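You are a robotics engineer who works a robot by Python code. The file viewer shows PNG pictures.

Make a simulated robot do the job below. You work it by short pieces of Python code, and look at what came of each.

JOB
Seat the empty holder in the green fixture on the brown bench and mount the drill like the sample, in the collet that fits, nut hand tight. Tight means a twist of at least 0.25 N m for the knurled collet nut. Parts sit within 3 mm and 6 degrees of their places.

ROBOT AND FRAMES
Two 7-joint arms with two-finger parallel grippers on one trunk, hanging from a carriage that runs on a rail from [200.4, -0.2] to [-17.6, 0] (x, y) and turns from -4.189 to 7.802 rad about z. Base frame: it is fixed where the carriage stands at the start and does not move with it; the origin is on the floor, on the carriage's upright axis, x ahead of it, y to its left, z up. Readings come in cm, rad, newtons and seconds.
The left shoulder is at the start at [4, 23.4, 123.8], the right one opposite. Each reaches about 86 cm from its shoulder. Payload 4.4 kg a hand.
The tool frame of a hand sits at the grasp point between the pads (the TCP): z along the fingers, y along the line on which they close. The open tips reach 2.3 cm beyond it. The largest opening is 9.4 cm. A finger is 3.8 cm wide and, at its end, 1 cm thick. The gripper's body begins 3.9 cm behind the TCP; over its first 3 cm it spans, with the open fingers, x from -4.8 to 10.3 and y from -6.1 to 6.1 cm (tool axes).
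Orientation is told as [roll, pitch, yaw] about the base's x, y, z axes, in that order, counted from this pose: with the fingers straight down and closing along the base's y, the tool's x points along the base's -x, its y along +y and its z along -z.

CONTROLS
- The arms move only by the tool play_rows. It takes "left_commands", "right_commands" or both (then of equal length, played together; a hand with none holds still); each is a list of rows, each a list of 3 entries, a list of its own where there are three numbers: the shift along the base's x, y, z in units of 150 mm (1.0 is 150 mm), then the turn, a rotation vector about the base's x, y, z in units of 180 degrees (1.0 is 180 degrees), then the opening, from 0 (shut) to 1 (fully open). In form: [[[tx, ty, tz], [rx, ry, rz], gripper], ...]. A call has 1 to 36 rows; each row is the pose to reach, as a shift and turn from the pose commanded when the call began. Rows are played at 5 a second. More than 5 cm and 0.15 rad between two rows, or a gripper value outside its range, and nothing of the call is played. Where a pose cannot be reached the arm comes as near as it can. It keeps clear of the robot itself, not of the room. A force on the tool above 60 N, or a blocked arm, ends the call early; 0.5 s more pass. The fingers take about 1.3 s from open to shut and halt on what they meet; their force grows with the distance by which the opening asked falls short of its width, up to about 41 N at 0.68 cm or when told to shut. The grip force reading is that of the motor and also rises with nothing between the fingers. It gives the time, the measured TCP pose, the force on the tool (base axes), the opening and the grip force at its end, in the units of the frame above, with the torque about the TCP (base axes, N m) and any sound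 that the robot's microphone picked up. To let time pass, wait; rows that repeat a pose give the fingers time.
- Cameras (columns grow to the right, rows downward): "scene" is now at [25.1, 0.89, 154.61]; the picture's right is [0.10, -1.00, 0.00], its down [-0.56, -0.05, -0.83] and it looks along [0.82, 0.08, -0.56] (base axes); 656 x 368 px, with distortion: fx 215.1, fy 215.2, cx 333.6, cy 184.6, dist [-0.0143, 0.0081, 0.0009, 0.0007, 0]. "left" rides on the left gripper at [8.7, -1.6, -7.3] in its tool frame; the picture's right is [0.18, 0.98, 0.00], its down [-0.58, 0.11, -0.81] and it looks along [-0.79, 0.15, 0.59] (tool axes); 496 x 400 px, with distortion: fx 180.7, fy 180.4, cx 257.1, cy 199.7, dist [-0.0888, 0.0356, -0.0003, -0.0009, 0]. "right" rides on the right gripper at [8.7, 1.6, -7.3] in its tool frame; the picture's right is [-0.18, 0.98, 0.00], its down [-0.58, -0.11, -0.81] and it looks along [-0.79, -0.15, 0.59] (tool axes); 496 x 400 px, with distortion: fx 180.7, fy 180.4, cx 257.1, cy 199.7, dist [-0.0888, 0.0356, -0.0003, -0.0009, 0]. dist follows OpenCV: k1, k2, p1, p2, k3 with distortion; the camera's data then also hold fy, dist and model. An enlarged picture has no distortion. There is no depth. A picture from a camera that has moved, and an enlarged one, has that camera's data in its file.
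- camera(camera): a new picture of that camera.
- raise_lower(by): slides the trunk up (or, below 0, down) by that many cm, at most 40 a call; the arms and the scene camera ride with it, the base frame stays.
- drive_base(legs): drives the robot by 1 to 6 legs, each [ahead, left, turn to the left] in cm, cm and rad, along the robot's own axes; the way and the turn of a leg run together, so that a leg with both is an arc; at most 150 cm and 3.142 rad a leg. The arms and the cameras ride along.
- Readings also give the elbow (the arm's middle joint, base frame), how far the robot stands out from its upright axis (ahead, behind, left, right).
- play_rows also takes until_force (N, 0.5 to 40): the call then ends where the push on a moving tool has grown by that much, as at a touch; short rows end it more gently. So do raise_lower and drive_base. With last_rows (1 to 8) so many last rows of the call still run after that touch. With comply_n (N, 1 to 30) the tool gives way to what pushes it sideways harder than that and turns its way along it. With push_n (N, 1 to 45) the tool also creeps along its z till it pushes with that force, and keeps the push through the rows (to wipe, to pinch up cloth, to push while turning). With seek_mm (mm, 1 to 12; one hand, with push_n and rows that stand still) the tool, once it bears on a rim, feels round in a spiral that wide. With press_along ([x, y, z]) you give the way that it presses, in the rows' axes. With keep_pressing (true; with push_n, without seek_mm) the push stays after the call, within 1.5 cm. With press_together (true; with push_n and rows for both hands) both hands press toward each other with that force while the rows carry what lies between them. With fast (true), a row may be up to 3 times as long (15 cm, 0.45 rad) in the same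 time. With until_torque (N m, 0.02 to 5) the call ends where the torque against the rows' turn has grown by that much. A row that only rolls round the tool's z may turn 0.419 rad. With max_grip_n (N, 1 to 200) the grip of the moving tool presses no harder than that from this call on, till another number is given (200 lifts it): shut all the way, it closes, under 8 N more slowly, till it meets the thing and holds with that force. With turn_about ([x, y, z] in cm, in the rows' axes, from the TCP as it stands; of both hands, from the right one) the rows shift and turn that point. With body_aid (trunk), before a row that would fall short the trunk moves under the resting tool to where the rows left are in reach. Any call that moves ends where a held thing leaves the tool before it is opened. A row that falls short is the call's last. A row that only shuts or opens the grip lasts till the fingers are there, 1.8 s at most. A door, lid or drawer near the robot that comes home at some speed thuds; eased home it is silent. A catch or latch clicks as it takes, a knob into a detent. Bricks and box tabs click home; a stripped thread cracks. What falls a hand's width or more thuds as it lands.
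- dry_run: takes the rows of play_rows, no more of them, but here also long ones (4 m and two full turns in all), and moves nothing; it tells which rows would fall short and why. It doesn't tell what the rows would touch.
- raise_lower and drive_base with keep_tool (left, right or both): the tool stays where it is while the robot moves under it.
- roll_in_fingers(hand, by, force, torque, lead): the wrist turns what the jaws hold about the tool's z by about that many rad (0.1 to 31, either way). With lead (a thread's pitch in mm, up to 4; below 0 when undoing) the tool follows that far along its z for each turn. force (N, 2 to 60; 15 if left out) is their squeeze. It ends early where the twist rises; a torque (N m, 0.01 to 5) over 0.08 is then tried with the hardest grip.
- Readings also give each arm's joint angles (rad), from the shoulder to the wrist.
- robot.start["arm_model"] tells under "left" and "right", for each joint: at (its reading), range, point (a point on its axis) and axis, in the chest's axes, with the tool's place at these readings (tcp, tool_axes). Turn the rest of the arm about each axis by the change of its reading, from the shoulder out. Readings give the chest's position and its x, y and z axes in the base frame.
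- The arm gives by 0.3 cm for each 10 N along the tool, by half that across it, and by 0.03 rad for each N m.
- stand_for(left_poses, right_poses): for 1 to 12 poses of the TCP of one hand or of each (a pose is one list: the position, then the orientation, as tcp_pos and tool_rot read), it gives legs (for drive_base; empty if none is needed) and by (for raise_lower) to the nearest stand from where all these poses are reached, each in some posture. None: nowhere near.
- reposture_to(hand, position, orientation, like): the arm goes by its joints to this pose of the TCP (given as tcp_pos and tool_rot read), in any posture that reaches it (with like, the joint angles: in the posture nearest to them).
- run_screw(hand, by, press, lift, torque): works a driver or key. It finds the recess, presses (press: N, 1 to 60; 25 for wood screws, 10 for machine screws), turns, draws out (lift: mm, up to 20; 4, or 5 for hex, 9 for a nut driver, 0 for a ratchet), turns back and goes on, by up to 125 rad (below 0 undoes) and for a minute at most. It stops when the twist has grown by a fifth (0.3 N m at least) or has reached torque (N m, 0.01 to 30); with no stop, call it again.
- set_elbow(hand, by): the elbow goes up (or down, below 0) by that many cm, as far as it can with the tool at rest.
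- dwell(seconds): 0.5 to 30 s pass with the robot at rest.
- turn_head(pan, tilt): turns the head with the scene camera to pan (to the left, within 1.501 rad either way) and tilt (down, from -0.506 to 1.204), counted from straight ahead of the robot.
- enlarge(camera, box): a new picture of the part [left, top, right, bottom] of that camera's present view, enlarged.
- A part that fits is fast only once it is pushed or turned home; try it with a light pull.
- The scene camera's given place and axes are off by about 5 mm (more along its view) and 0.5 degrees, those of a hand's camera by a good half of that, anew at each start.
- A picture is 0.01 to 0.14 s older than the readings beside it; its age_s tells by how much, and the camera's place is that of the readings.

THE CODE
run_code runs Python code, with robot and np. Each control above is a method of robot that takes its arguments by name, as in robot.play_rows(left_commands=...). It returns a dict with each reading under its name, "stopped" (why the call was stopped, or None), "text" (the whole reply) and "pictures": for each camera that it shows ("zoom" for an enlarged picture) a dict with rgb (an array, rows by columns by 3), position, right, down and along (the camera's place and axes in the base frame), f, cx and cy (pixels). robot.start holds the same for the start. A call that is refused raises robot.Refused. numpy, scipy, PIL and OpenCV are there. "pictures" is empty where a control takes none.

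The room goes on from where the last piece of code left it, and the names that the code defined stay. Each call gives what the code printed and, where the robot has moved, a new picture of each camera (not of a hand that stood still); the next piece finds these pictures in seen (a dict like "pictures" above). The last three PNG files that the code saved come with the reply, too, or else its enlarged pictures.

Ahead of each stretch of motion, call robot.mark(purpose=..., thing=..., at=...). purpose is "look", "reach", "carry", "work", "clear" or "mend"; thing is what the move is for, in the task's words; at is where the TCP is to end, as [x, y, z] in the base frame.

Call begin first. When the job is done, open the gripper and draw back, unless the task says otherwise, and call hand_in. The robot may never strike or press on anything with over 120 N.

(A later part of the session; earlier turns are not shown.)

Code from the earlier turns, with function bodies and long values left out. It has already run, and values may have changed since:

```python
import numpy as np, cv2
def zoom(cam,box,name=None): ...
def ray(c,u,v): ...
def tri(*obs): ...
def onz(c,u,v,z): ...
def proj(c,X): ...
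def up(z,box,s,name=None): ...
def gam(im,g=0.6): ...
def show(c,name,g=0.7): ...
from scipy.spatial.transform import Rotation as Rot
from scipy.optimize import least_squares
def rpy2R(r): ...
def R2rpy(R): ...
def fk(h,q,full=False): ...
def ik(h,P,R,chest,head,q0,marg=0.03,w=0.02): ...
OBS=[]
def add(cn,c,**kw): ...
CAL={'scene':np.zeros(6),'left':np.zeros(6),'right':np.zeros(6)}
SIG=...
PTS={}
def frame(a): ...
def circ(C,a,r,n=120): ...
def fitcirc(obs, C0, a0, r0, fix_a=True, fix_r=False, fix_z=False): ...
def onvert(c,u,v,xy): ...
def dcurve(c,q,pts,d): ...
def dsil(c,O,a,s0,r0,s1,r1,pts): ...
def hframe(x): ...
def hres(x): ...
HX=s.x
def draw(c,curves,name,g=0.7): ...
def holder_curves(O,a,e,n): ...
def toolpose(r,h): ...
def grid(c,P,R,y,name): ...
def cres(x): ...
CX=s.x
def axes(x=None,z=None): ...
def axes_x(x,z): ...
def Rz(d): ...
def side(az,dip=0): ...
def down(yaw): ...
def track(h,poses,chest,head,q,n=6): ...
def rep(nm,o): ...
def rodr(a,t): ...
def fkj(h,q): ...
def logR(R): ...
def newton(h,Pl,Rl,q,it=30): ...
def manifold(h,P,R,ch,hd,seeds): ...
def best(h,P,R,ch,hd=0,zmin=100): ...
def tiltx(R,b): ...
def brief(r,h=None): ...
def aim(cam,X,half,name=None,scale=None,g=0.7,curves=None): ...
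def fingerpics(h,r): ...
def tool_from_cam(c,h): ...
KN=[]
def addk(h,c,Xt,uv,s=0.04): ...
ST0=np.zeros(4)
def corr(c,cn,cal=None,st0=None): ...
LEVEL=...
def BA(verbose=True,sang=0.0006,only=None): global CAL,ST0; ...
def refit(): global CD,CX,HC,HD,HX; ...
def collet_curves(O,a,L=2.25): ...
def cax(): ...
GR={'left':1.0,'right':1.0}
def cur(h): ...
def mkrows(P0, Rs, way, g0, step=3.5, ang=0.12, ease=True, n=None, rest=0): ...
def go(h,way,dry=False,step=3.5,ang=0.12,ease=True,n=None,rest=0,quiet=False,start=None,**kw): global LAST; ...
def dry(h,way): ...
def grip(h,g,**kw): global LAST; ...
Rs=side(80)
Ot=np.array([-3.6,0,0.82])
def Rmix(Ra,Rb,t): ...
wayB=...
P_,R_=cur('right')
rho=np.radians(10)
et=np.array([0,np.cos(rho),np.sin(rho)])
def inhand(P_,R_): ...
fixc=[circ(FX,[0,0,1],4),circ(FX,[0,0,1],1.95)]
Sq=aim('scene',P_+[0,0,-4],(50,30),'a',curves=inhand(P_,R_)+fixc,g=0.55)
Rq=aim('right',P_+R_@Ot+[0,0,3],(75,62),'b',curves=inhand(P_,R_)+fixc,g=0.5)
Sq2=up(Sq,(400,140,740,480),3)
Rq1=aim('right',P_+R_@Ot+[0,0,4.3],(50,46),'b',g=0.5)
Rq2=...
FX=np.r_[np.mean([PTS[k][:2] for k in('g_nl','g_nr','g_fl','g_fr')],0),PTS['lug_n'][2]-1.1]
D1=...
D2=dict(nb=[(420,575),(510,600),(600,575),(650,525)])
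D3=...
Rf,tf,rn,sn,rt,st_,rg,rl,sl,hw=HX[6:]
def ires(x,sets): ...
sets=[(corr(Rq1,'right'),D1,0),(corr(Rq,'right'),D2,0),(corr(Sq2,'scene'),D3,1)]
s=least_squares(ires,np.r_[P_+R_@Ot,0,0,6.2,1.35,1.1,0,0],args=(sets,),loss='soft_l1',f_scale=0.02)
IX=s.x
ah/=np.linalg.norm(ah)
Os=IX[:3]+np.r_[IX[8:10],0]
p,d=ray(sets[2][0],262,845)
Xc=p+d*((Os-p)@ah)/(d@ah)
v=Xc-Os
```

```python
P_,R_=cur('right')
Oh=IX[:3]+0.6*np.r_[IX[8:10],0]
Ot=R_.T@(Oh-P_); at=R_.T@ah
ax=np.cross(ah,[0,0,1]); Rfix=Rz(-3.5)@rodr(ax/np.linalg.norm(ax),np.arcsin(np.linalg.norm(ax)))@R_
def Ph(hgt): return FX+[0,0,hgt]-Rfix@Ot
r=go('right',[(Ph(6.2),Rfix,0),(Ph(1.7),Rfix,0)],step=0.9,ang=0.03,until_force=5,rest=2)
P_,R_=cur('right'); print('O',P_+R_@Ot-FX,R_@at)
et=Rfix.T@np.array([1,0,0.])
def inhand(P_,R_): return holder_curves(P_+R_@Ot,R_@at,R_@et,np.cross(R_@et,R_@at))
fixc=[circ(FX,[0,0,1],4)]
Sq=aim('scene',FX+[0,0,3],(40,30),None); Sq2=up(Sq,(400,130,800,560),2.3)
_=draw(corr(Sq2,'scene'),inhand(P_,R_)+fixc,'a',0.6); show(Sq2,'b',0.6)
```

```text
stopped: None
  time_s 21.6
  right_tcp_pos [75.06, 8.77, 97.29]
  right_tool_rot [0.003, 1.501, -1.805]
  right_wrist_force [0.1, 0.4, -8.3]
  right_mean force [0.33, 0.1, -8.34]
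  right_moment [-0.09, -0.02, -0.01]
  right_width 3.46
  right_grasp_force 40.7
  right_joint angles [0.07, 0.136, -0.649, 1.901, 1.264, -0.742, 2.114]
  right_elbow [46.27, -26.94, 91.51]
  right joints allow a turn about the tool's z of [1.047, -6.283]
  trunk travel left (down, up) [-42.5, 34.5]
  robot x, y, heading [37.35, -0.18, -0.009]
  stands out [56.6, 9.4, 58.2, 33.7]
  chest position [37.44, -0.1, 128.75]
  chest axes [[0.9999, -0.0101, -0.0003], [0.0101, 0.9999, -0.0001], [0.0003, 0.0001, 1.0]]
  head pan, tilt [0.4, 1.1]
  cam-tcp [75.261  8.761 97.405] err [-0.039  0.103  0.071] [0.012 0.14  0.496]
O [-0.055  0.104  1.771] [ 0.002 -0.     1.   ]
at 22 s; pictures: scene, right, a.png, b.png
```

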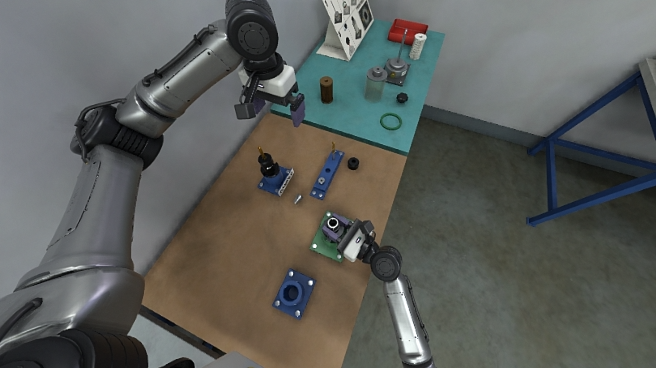

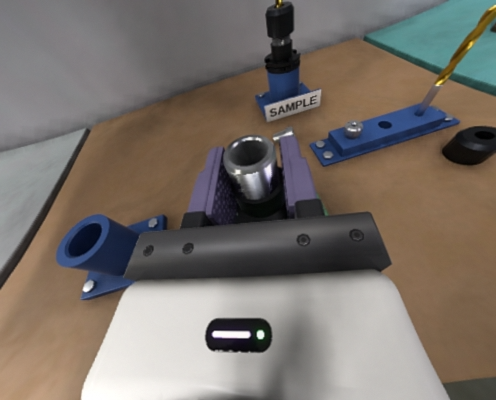

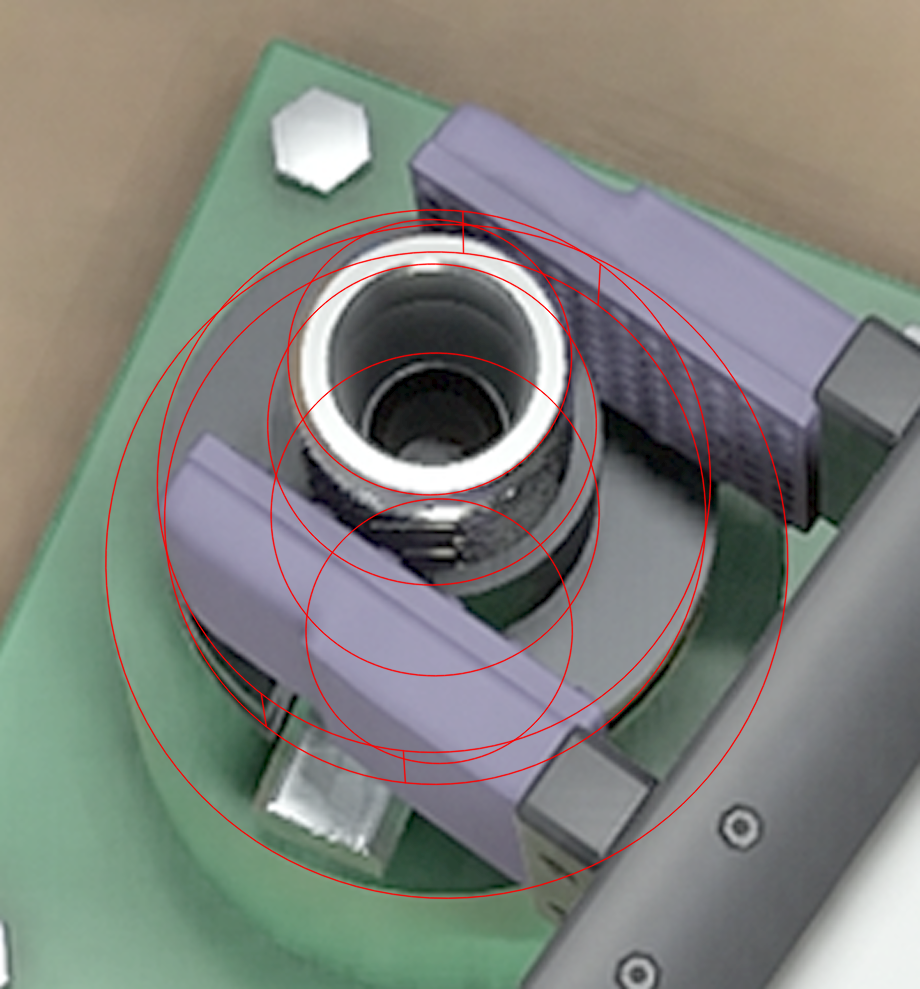

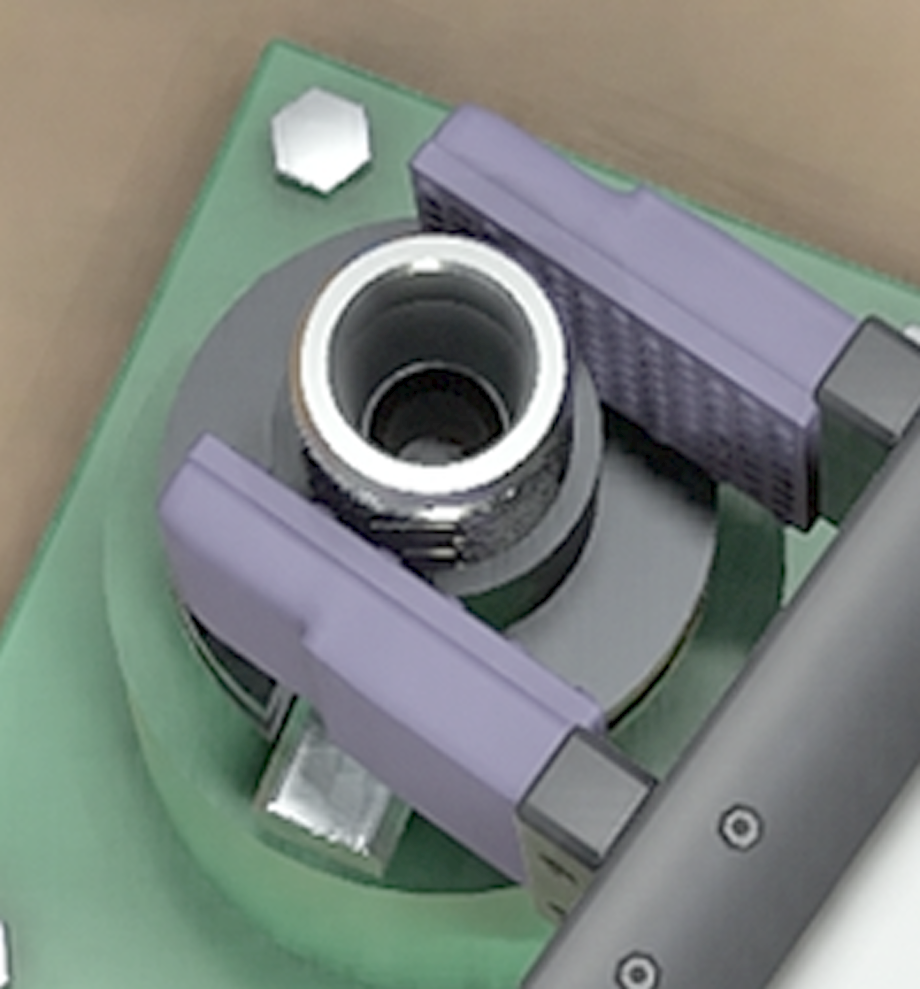

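```python
r=go('right',[(P_+[0.03,-0.02,-2.2],R_,0)],step=0.25,ease=False,until_force=10)
P_,R_=cur('right'); print('O',P_+R_@Ot-FX,R_@at); print(r['text'][:200])
Sq=aim('scene',FX+[0,0,3],(40,30),None); Sq2=up(Sq,(400,130,800,560),2.3); show(Sq2,'b',0.6)
```

```text
stopped: stopped in row 6 (right hand): the force on the tool changed by as much as was asked; the commanded pose now lies on the row's line, as far along as the tool got
  time_s 23.4
  right_tcp_pos [75.09, 8.76, 96.5]
  right_tool_rot [0.067, 1.502, -1.746]
  right_wrist_force [3.3, 1.6, -9.2]
  right_moment [-0.02, -0.1, -0.1]
  right_width 3.46
  right_grasp_force 40.6
  right_joint angles [0.061, 0.136, -0.651, 1.885, 1.281, -0.728, 2.077]
  right_elbow [46.0, -26.91, 91.85]
  right joints allow a turn about the tool's z of [1.047, -6.283]
  trunk travel left (down, up) [-42.5, 34.5]
  robot x, y, heading [37.35, -0.18, -0.009]
  stands out [56.6, 9.4, 58.2, 33.7]
  chest position [37.48, -0.09, 128.74]
  chest axes [[0.9999, -0.0101, 0.0001], [0.0101, 0.9999, 0.0001], [-0.0001, -0.0001, 1.0]]
  head pan, tilt [0.4, 1.1]
  stopped in row 6 (right hand) the force on the tool changed by as much as was asked; the commanded pose now lies on the row's line, as far along as the tool got
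  cam-tcp [75.265  8.853 96.533] err [-0.026  0.113  1.328] [-0.105 -0.269 -0.336]
O [-0.029  0.19   0.898] [-0.002  0.002  1.   ]
time_s: 23.4
left_tcp_pos: [88.9, 28.19, 121.56]
left_tool_rot: [-0.001, 0.0, -0.008]
left_wrist_force: [-0.5, -0.2, 0.2]
left_moment: [0.02, 0.01, 0.0]
left_width: 9.39
left_grasp_force: 0.0
left_joi
at 23 s; pictures: scene, right, b.png
```

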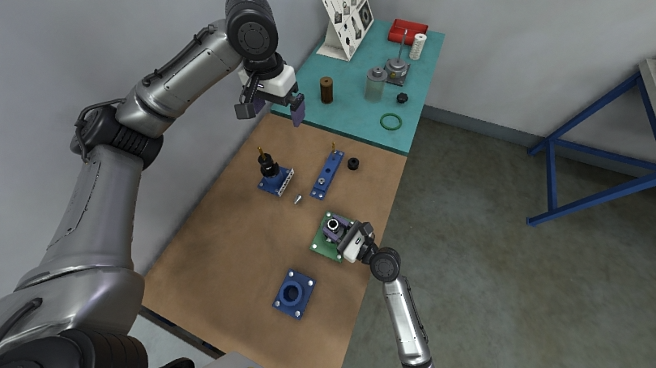

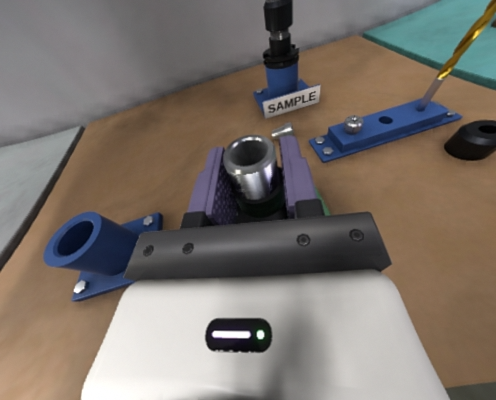

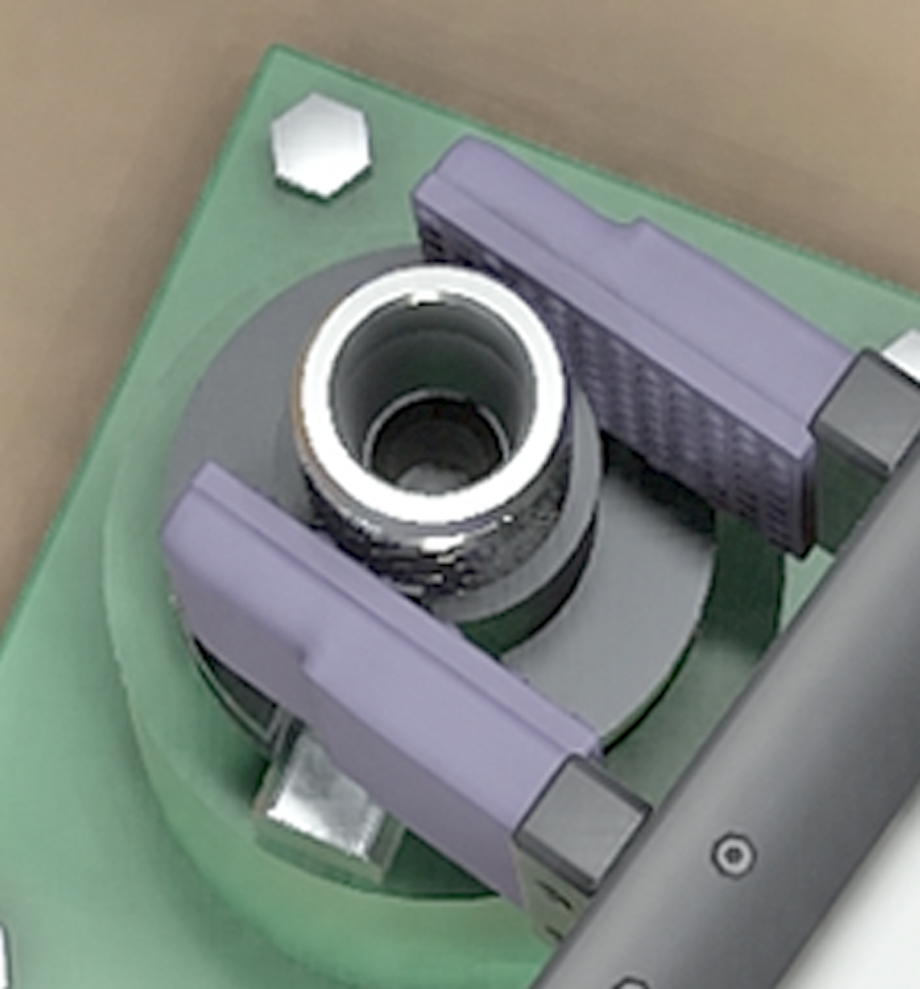

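```python
Sq3=up(Sq,(470,400,610,530),7); show(Sq3,'a',0.55)
c=corr(Sq2,'scene')
for nm,uv,z in(('lugL',(252,815),0.3),('lugR',(385,882),0.0),('slot',(268,752),0.9)):
    v=onz(c,*uv,FX[2]+z)-FX; print(nm,v)
```

```text
lugL [-3.675  0.878  0.3  ]
lugR [-3.739 -0.791  0.   ]
slot [-3.064  0.917  0.9  ]
at 23 s; pictures: a.png
```

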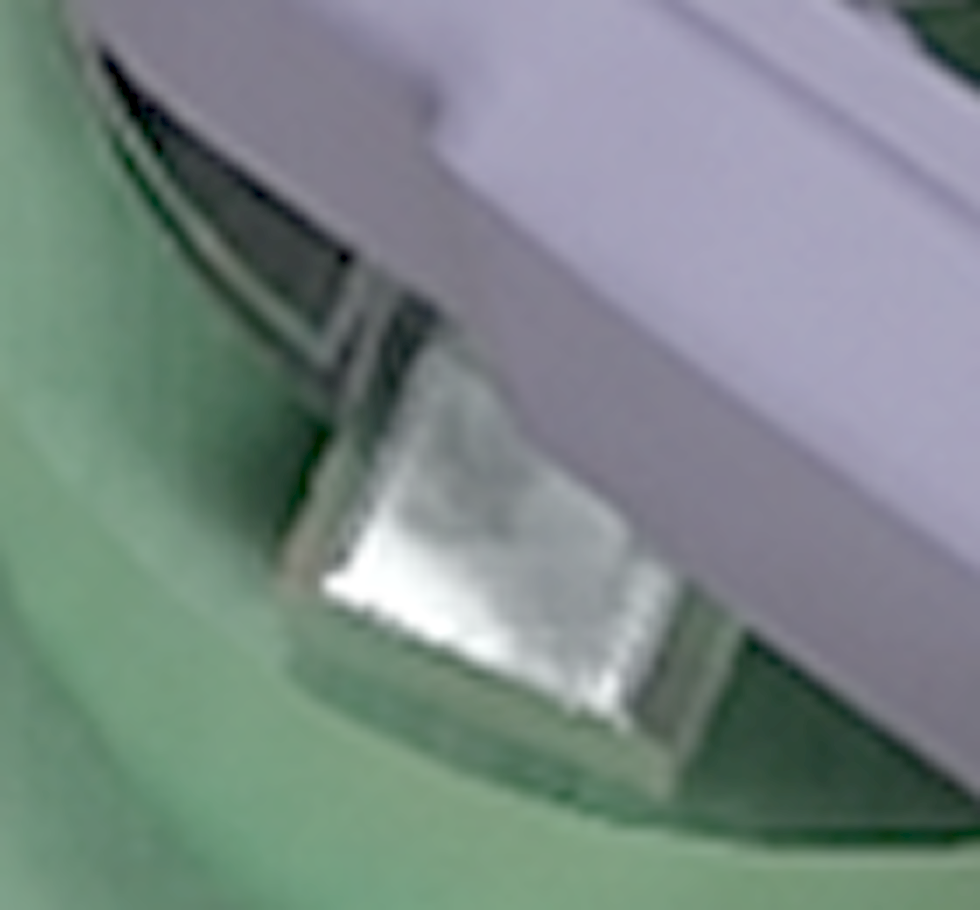

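```python
P_,R_=cur('right'); Oc=P_+R_@Ot
Rn=Rz(-0.7)@R_
r=go('right',[(Oc+[0.08,0.02,-0.15]-Rn@Ot,Rn,0),(Oc+[0.08,0.02,-1.4]-Rn@Ot,Rn,0)],step=0.15,ease=False,until_force=16)
P_,R_=cur('right'); print('O',P_+R_@Ot-FX,R_@at)
Sq=aim('scene',FX+[0,0,3],(40,30),None); Sq2=up(Sq,(400,130,800,560),2.3); show(Sq2,'b',0.6)
```

```text
stopped: stopped in row 10 (right hand): the force on the tool changed by as much as was asked; the commanded pose now lies on the row's line, as far along as the tool got
  time_s 26.2
  right_tcp_pos [75.21, 8.76, 95.7]
  right_tool_rot [0.007, 1.508, -1.816]
  right_wrist_force [-0.1, -0.9, -5.7]
  right_moment [0.06, -0.04, -0.06]
  right_width 3.46
  right_grasp_force 40.8
  right_joint angles [0.054, 0.134, -0.649, 1.866, 1.304, -0.714, 2.046]
  right_elbow [45.72, -26.63, 91.49]
  right joints allow a turn about the tool's z of [1.047, -6.283]
  trunk travel left (down, up) [-42.5, 34.5]
  robot x, y, heading [37.35, -0.18, -0.009]
  stands out [56.6, 9.4, 58.2, 33.6]
  chest position [37.46, -0.1, 128.73]
  chest axes [[0.9999, -0.0101, -0.0001], [0.0101, 0.9999, -0.0001], [0.0001, 0.0001, 1.0]]
  head pan, tilt [0.4, 1.1]
  stopped in row 10 (right hand) the force on the tool changed by as much as was asked; the commanded pose now lies on the row's line, as far along as the tool got
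  cam-tcp [75.188  8.712 95.795] err [-0.147 -0.163  0.663] [0.439 0.109 0.03 ]
O [-0.104  0.076  0.166] [-0.    -0.006  1.   ]
at 26 s; pictures: scene, right, b.png
```

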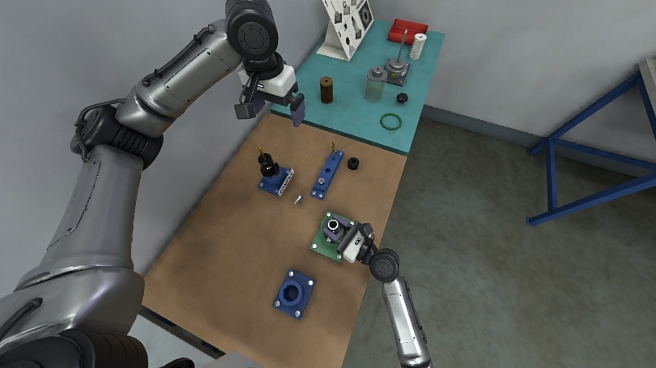

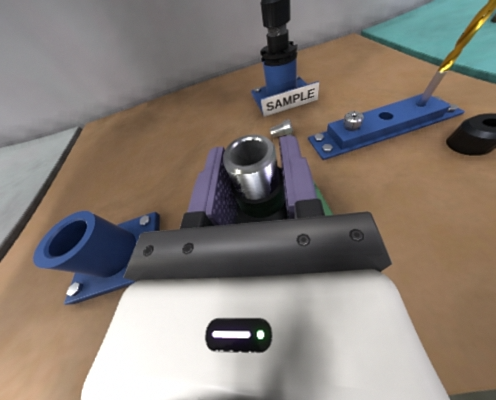

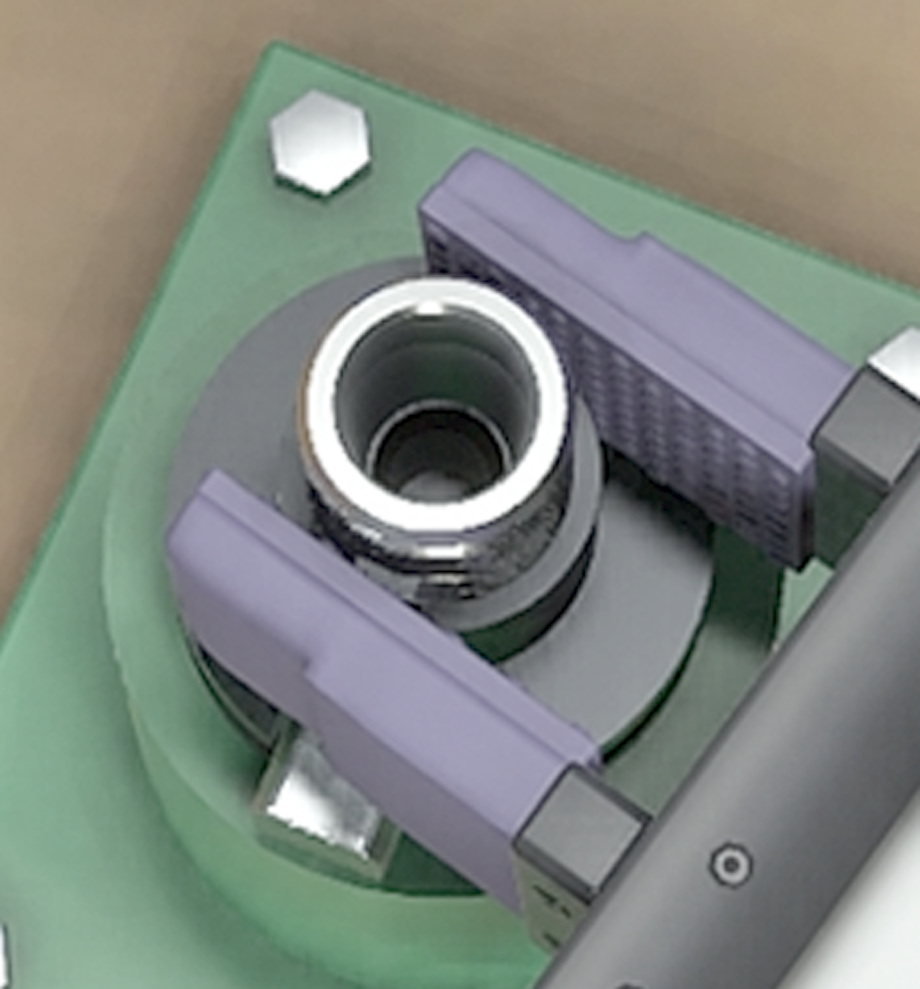

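```python
robot.mark(purpose='work',thing='holder into the green fixture',at=[float(v) for v in P_-[0,0,0.1]])
r=robot.play_rows(right_commands=[[[0,0,0],[0,0,0],0.0]]*5,push_n=18,press_along=[0,0,-1]); brief(r,'right')
P_,R_=cur('right'); print('O',P_+R_@Ot-FX,R_@at)
```

```text
stopped: None
  time_s 27.3
  right_tcp_pos [75.21, 8.76, 95.7]
  right_tool_rot [0.004, 1.51, -1.818]
  right_wrist_force [-2.1, -0.4, 9.3]
  right_mean force [-1.91, -1.03, 8.33]
  right_moment [-0.19, 0.18, -0.13]
  right_width 3.46
  right_grasp_force 40.9
  right_joint angles [0.052, 0.134, -0.649, 1.864, 1.311, -0.71, 2.039]
  right_elbow [45.72, -26.63, 91.49]
  right joints allow a turn about the tool's z of [1.047, -6.283]
  trunk travel left (down, up) [-42.5, 34.5]
  robot x, y, heading [37.35, -0.18, -0.009]
  stands out [56.6, 9.4, 58.2, 33.6]
  chest position [37.48, -0.1, 128.75]
  chest axes [[0.9999, -0.0101, 0.0001], [0.0101, 0.9999, -0.0001], [-0.0001, 0.0001, 1.0]]
  head pan, tilt [0.4, 1.1]
O [-0.103  0.144  0.116] [-0.002 -0.01   1.   ]
at 27 s; pictures: scene
```

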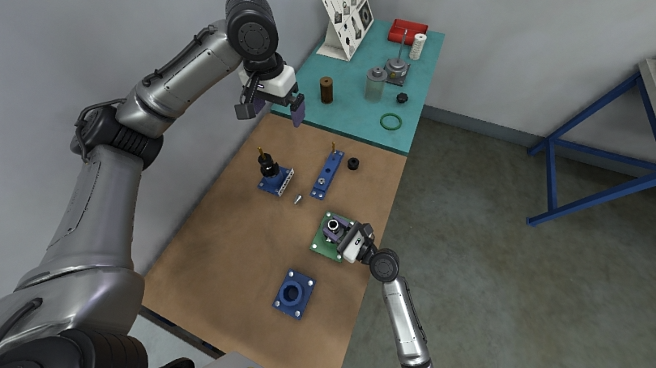

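```python
P_,R_=cur('right')
Rpark=side(88,8); Ppark=np.array([75.0,-4.5,99.5])
robot.mark(purpose='clear',thing='holder',at=[float(v) for v in Ppark])
rows=[[[0,0,0.2/15],[0,0,0],0.45],[[0,0,0.25/15],[0,0,0],0.6],[[0,0,0.3/15],[0,0,0],0.62],[[0,0,0.4/15],[0,0,0],0.62]]
rr=mkrows(P_+[0,0,0.4],R_,[(P_-4*R_[:,2]+[0,0,1.2],R_,0.66),(Ppark,Rpark,0.7)],0.62,step=2.5)
rows+=[[list(np.array(x[0])+[0,0,0.4/15]),x[1],x[2]] for x in rr]
r=robot.play_rows(right_commands=rows); GR['right']=0.7; brief(r,'right')
O1=FX+[0,0,0.12]
hc=holder_curves(O1,np.array([0,0,1.]),np.array([1.,0,0]),np.array([0,1.,0]))
Sq=aim('scene',FX+[0,0,3],(40,30),None); Sn=up(Sq,(400,130,800,560),2.3); show(Sn,'a',0.6)
Rn1=aim('right',FX+[0,0,3],(50,45),'b',g=0.6)
```

```text
stopped: None
  time_s 30.5
  right_tcp_pos [75.03, -4.49, 98.91]
  right_tool_rot [-0.007, 1.424, -1.614]
  right_wrist_force [-0.5, -0.4, 0.0]
  right_moment [0.0, -0.01, 0.02]
  right_width 6.57
  right_grasp_force 0.1
  right_joint angles [0.117, 0.445, -0.504, 2.002, 1.655, -0.991, 2.021]
  right_elbow [47.94, -38.26, 94.93]
  right joints allow a turn about the tool's z of [1.745, -4.887]
  trunk travel left (down, up) [-42.5, 34.5]
  robot x, y, heading [37.35, -0.18, -0.009]
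  stands out [56.6, 9.4, 58.2, 45.9]
  chest position [37.47, -0.09, 128.75]
  chest axes [[0.9999, -0.0101, 0.0], [0.0101, 0.9999, 0.0001], [0.0, -0.0001, 1.0]]
  head pan, tilt [0.4, 1.1]
at 31 s; pictures: scene, right, a.png, b.png
```

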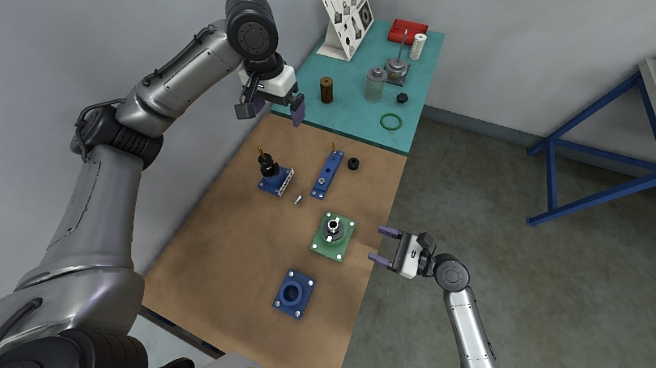

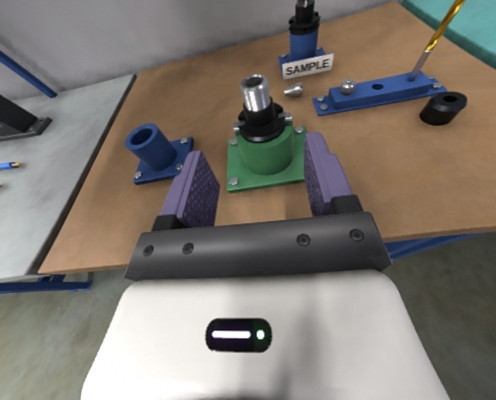

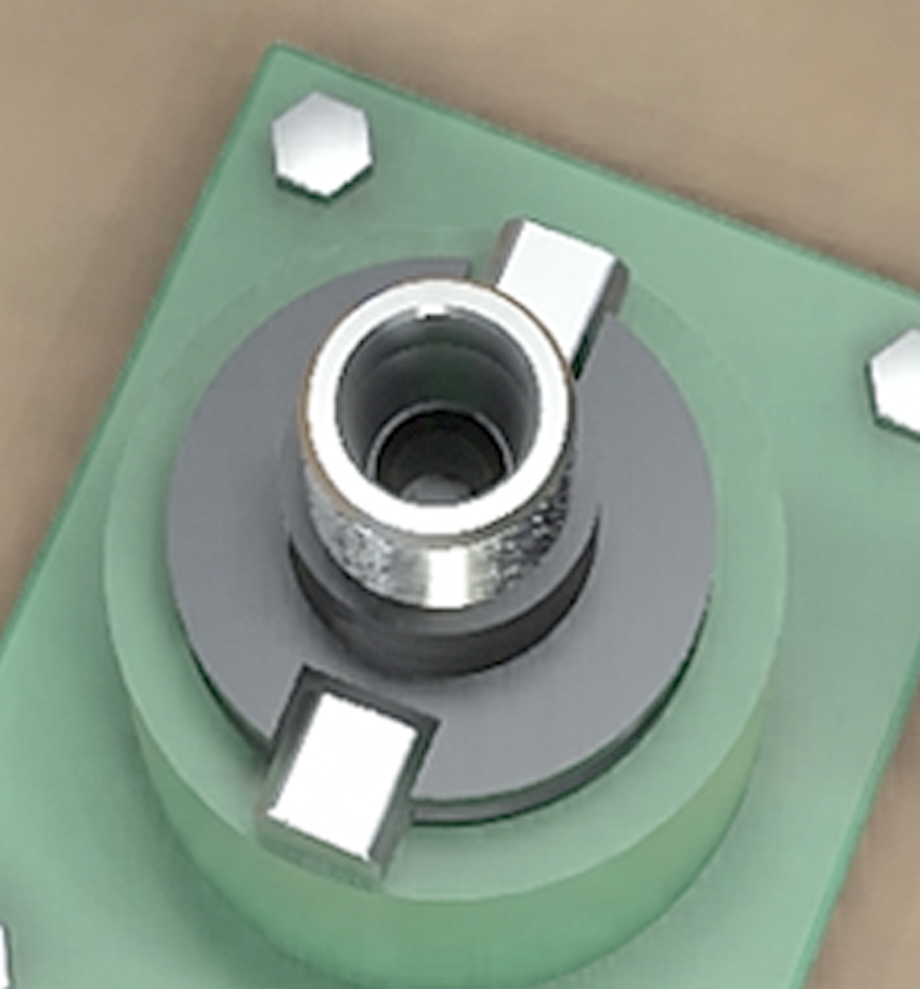

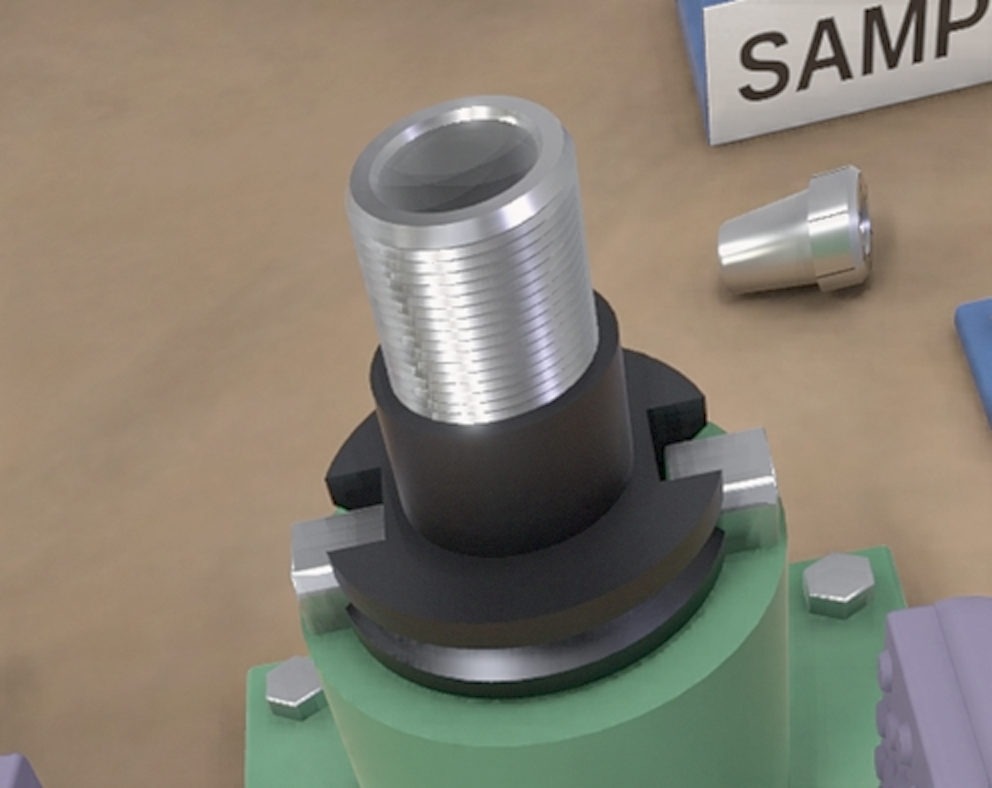

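```python
refit()
Rc2=aim('right',CX[:3],(25,20),None); Rc3=up(Rc2,(200,150,800,650),1.6); draw(corr(Rc3,'right'),collet_curves(CX[:3],cax())+[circ(CX[:3]+1.12*cax(),cax(),0.5)],'a',0.6)
Rn2=aim('right',[76,10,88],(70,56),'b',curves=[circ(PTS[k],[0,0,1],0.3) for k in('g_nl','g_nr','g_fl','g_fr','lug_n','lug_f','rb_l','rb_r','s1')])
Sc2=aim('scene',CX[:3],(20,12),None,scale=3); Sc3=up(Sc2,(650,250,1350,850),1.4); _=draw(corr(Sc3,'scene'),collet_curves(CX[:3],cax()),'c')
```

```text
[77.075 22.306 87.992 -0.007  0.283  0.139  3.092  1.539  1.783  3.596
  1.482  6.035  1.877  1.636 -5.315  0.842] [-0.381 16.191  7.966] 0.05670429627055858
[82.827 25.813 86.13  -0.257  0.206  1.227  0.91   0.986  0.784] [-14.752  11.806] 0.03698252691234847
at 31 s; pictures: a.png, b.png, c.png
```

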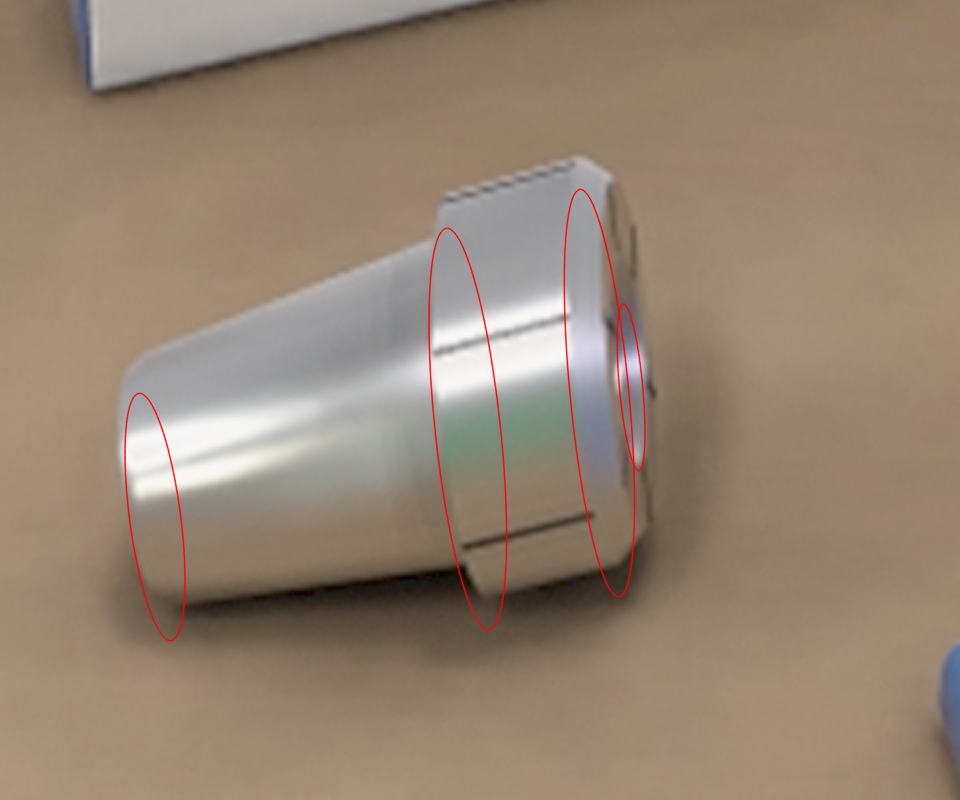

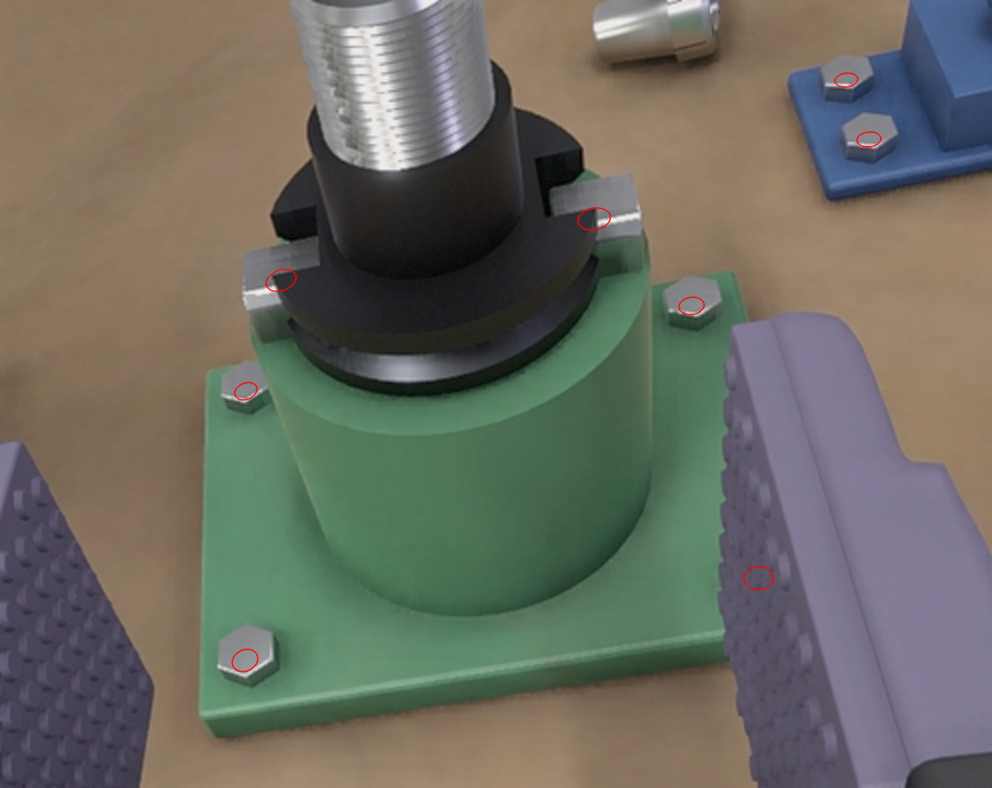

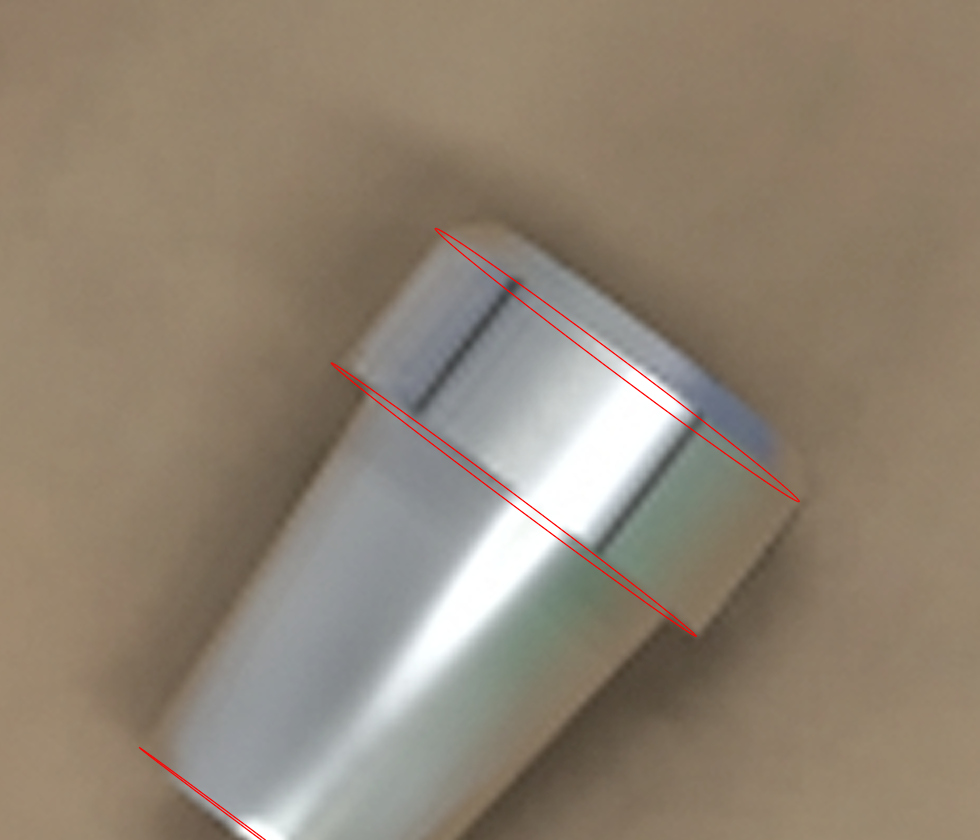

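```python
add('right',Rn2,g_nr=(247,650),g_fl=(692,296),g_nl=(245,381),rb_l=(847,70),rb_r=(870,129))
add('scene',Sn,g_fl=(322,141))
# per-view pose noise is now part of the adjustment
VIEW={}
def vkey(c,cn): return (cn,)+tuple(np.round(c['position'],2))
_corr2=corr
def corr(c,cn,cal=None,st0=None,view=None):
    d=_corr2(c,cn,cal,st0); v=(VIEW if view is None else view).get(vkey(c,cn))
    if v is not None:
        R=Rot.from_rotvec(v[3:]).as_matrix(); d['position']=d['position']+v[:3]
        for k in('right','down','along'): d[k]=R@d[k]
    return d
from scipy.sparse import lil_matrix
def BA(only=None,sang=0.0005):
    global CAL,ST0,VIEW
    names=sorted(set(o[0] for o in OBS)); X0=[]
    for n in names:
        o=[(corr(c,cn),u,v) for k,cn,c,u,v in OBS if k==n]
        X0.append(PTS[n] if n in PTS else (tri(*o)[0] if len(o)>1 else onz(*o[0],86)))
    cams=['scene','left','right']; vk=sorted(set(vkey(o[2],o[1]) for o in OBS)); nv=len(vk); b=22+6*nv
    grp={}
    for i,(k,cn,c,u,v) in enumerate(OBS): grp.setdefault(id(c),[cn,c,[],[],[]]); g=grp[id(c)]; g[2].append(names.index(k)); g[3].append((u,v)); g[4].append(i)
    def pj(cc,X):
        X=X-cc['position'];z=X@cc['along'];return np.stack([cc['cx']+cc['f']*(X@cc['right'])/z,cc['cy']+cc['f']*(X@cc['down'])/z],-1),np.linalg.norm(X,axis=-1)
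    def f(x,parts=False):
        cal={c:x[6*i:6*i+6] for i,c in enumerate(cams)}; s0=x[18:22]; V=x[22:b].reshape(-1,6); view=dict(zip(vk,V)); X=x[b:].reshape(-1,3)
        r=np.zeros((len(OBS)+len(KN),2))
        for cn,c,ix,uv,io in grp.values():
            q,dist=pj(corr(c,cn,cal,s0,view),X[ix]); r[io]=(q-uv)/c['f']/np.hypot(sang,0.02/dist)[:,None]
        for j,(cn,c,Xk,uv,s) in enumerate(KN):
            q,dist=pj(corr(c,cn,cal,s0,{}),Xk); r[len(OBS)+j]=(q-uv)/c['f']*dist/s
        if parts: return r
        r=list(r.ravel())
        for c in cams: r+=list(cal[c]/SIG[c])
        r+=list(s0/[0.1,0.1,0.03,0.001])
        for k,v in zip(vk,V): r+=list(v/([0.025]*3+[0.0004]*3 if k[0]=='scene' else [0.05]*3+[0.0012]*3))
        for g in LEVEL:
            g=[names.index(n) for n in g if n in names]
            if g: z=X[g,2]; r+=list((z-z.mean())/0.02)
        return np.array(r)
    s=least_squares(f,np.r_[np.concatenate([CAL[c] for c in cams]),ST0,np.concatenate([VIEW.get(k,np.zeros(6)) for k in vk]),np.ravel(X0)],loss='soft_l1',f_scale=2,x_scale='jac',max_nfev=12)
    CAL={c:s.x[6*i:6*i+6] for i,c in enumerate(cams)}; ST0=s.x[18:22]; VIEW=dict(zip(vk,s.x[22:b].reshape(-1,6)))
    sd=np.sqrt(np.diag(np.linalg.pinv(s.jac.T@s.jac)))
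    for i,n in enumerate(names):
        PTS[n]=s.x[b+3*i:b+3+3*i]
        if only is None or n in only: print(n,PTS[n],sd[b+3*i:b+3+3*i])
    print({k:np.r_[v[:3],v[3:]*1000] for k,v in CAL.items()},ST0,'cost',s.cost,len(s.fun))
    for k,v in VIEW.items(): print('  ',k[0],np.array(k[1:]),v[:3],v[3:]*1000)
    rr=f(s.x,True)
    print([(o[0],o[1],np.round(e,1).tolist()) for o,e in zip(OBS,rr) if np.abs(e).max()>2]); print(np.round(rr[len(OBS):],1).tolist())
BA(only=['g_nl','g_fr','g_fl','g_nr','lug_n','lug_f','nut','dtip','dbase','stip','b_nl','b_fl'])
refit()
FXY=np.mean([PTS[k][:2] for k in('g_nl','g_nr','g_fl','g_fr')],0);print(FXY)
nose=fitcirc([(corr(Sn,'scene'),[(306,405),(438,279),(569,405),(438,533),(345,315),(530,315),(345,495),(530,495)]),(corr(Rn1,'right'),[(352,185),(380,217),(430,224),(500,203),(550,165),(561,130),(530,102),(480,96),(420,111),(370,148)])],[75.4,9.46,98.2],[0,0,1],1.38);print(nose)
```

```text
b_fl [59.643 16.761 86.623] [0.043 0.045 0.056]
b_nl [51.279 16.755 86.613] [0.049 0.049 0.056]
dbase [102.083  20.501  87.104] [0.065 0.049 0.061]
dtip [102.054  20.499  97.283] [0.083 0.044 0.1  ]
g_fl [81.163 13.693 86.62 ] [0.04  0.044 0.057]
g_fr [81.145  5.304 86.616] [0.048 0.04  0.058]
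g_nl [69.766 13.717 86.632] [0.039 0.043 0.057]
g_nr [69.759  5.323 86.62 ] [0.04  0.04  0.056]
lug_f [78.512  9.428 93.031] [0.051 0.044 0.069]
lug_n [72.462  9.494 93.037] [0.046 0.045 0.068]
nut [103.418  12.897  87.916] [0.059 0.044 0.068]
stip [ 86.531  37.386 105.384] [0.054 0.068 0.104]
{'scene': array([-0.058, -0.596, -0.   , -2.197, -6.981,  2.068]), 'left': array([-0.273,  0.08 , -0.28 , -2.892, -2.348, -1.941]), 'right': array([ 0.073,  0.034,  0.112,  0.28 , -0.586,  2.994])} [-0.009  0.012 -0.007  0.   ] cost 58.46564502846495 340
   left [ 42.43  27.24 123.97] [ 0.008 -0.032  0.006] [-0.091 -0.071 -0.743]
   left [ 80.23  26.69 128.95] [-0.003  0.003  0.035] [-0.254 -0.306  0.847]
   right [ 51.48 -13.78 127.89] [-0.008  0.022  0.021] [ 0.694  0.187 -0.312]
   right [ 75.4    1.03 111.84] [-0.019  0.02  -0.021] [ 0.27  -0.388  0.841]
   right [ 76.5  -10.46 108.76] [-0.032 -0.07  -0.071] [-2.136  0.314  0.32 ]
   right [ 78.53  30.13 105.23] [0.039 0.006 0.017] [ 0.056 -0.074 -0.791]
   right [ 88.77 -14.42 132.94] [-0.015  0.025  0.004] [0.531 0.504 0.71 ]
   scene [ 25.1    0.89 154.61] [-0.     0.003 -0.012] [-0.023  0.251  0.13 ]
   scene [ 59.45   2.23 155.54] [0.011 0.001 0.012] [ 0.07  -0.301 -0.114]
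   scene [ 59.45   2.23 155.59] [-0.003 -0.001 -0.001] [-0.013  0.055  0.005]
[('rk_r', 'left', [-2.9, 0.2])]
[[0.8, -0.6], [0.5, 0.2], [0.2, -0.6], [-1.3, 0.8], [-0.5, -1.1], [1.6, 0.5], [-1.0, -1.0], [-0.8, 0.4]]
[77.101 22.337 88.021 -0.007  0.283  0.144  3.095  1.534  1.791  3.583
  1.482  6.01   1.874  1.639 -5.305  0.836] [-0.397 16.211  8.255] 0.05590887836035853
[82.842 25.837 86.167 -0.255  0.203  1.211  0.909  0.989  0.778] [-14.62   11.636] 0.03210324861926874
[75.459  9.509]
(array([75.407,  9.534, 98.181]), array([0., 0., 1.]), np.float64(1.3686457427475807), np.float64(0.07526716099402177))
at 31 s; pictures: none, as the robot has not moved
```

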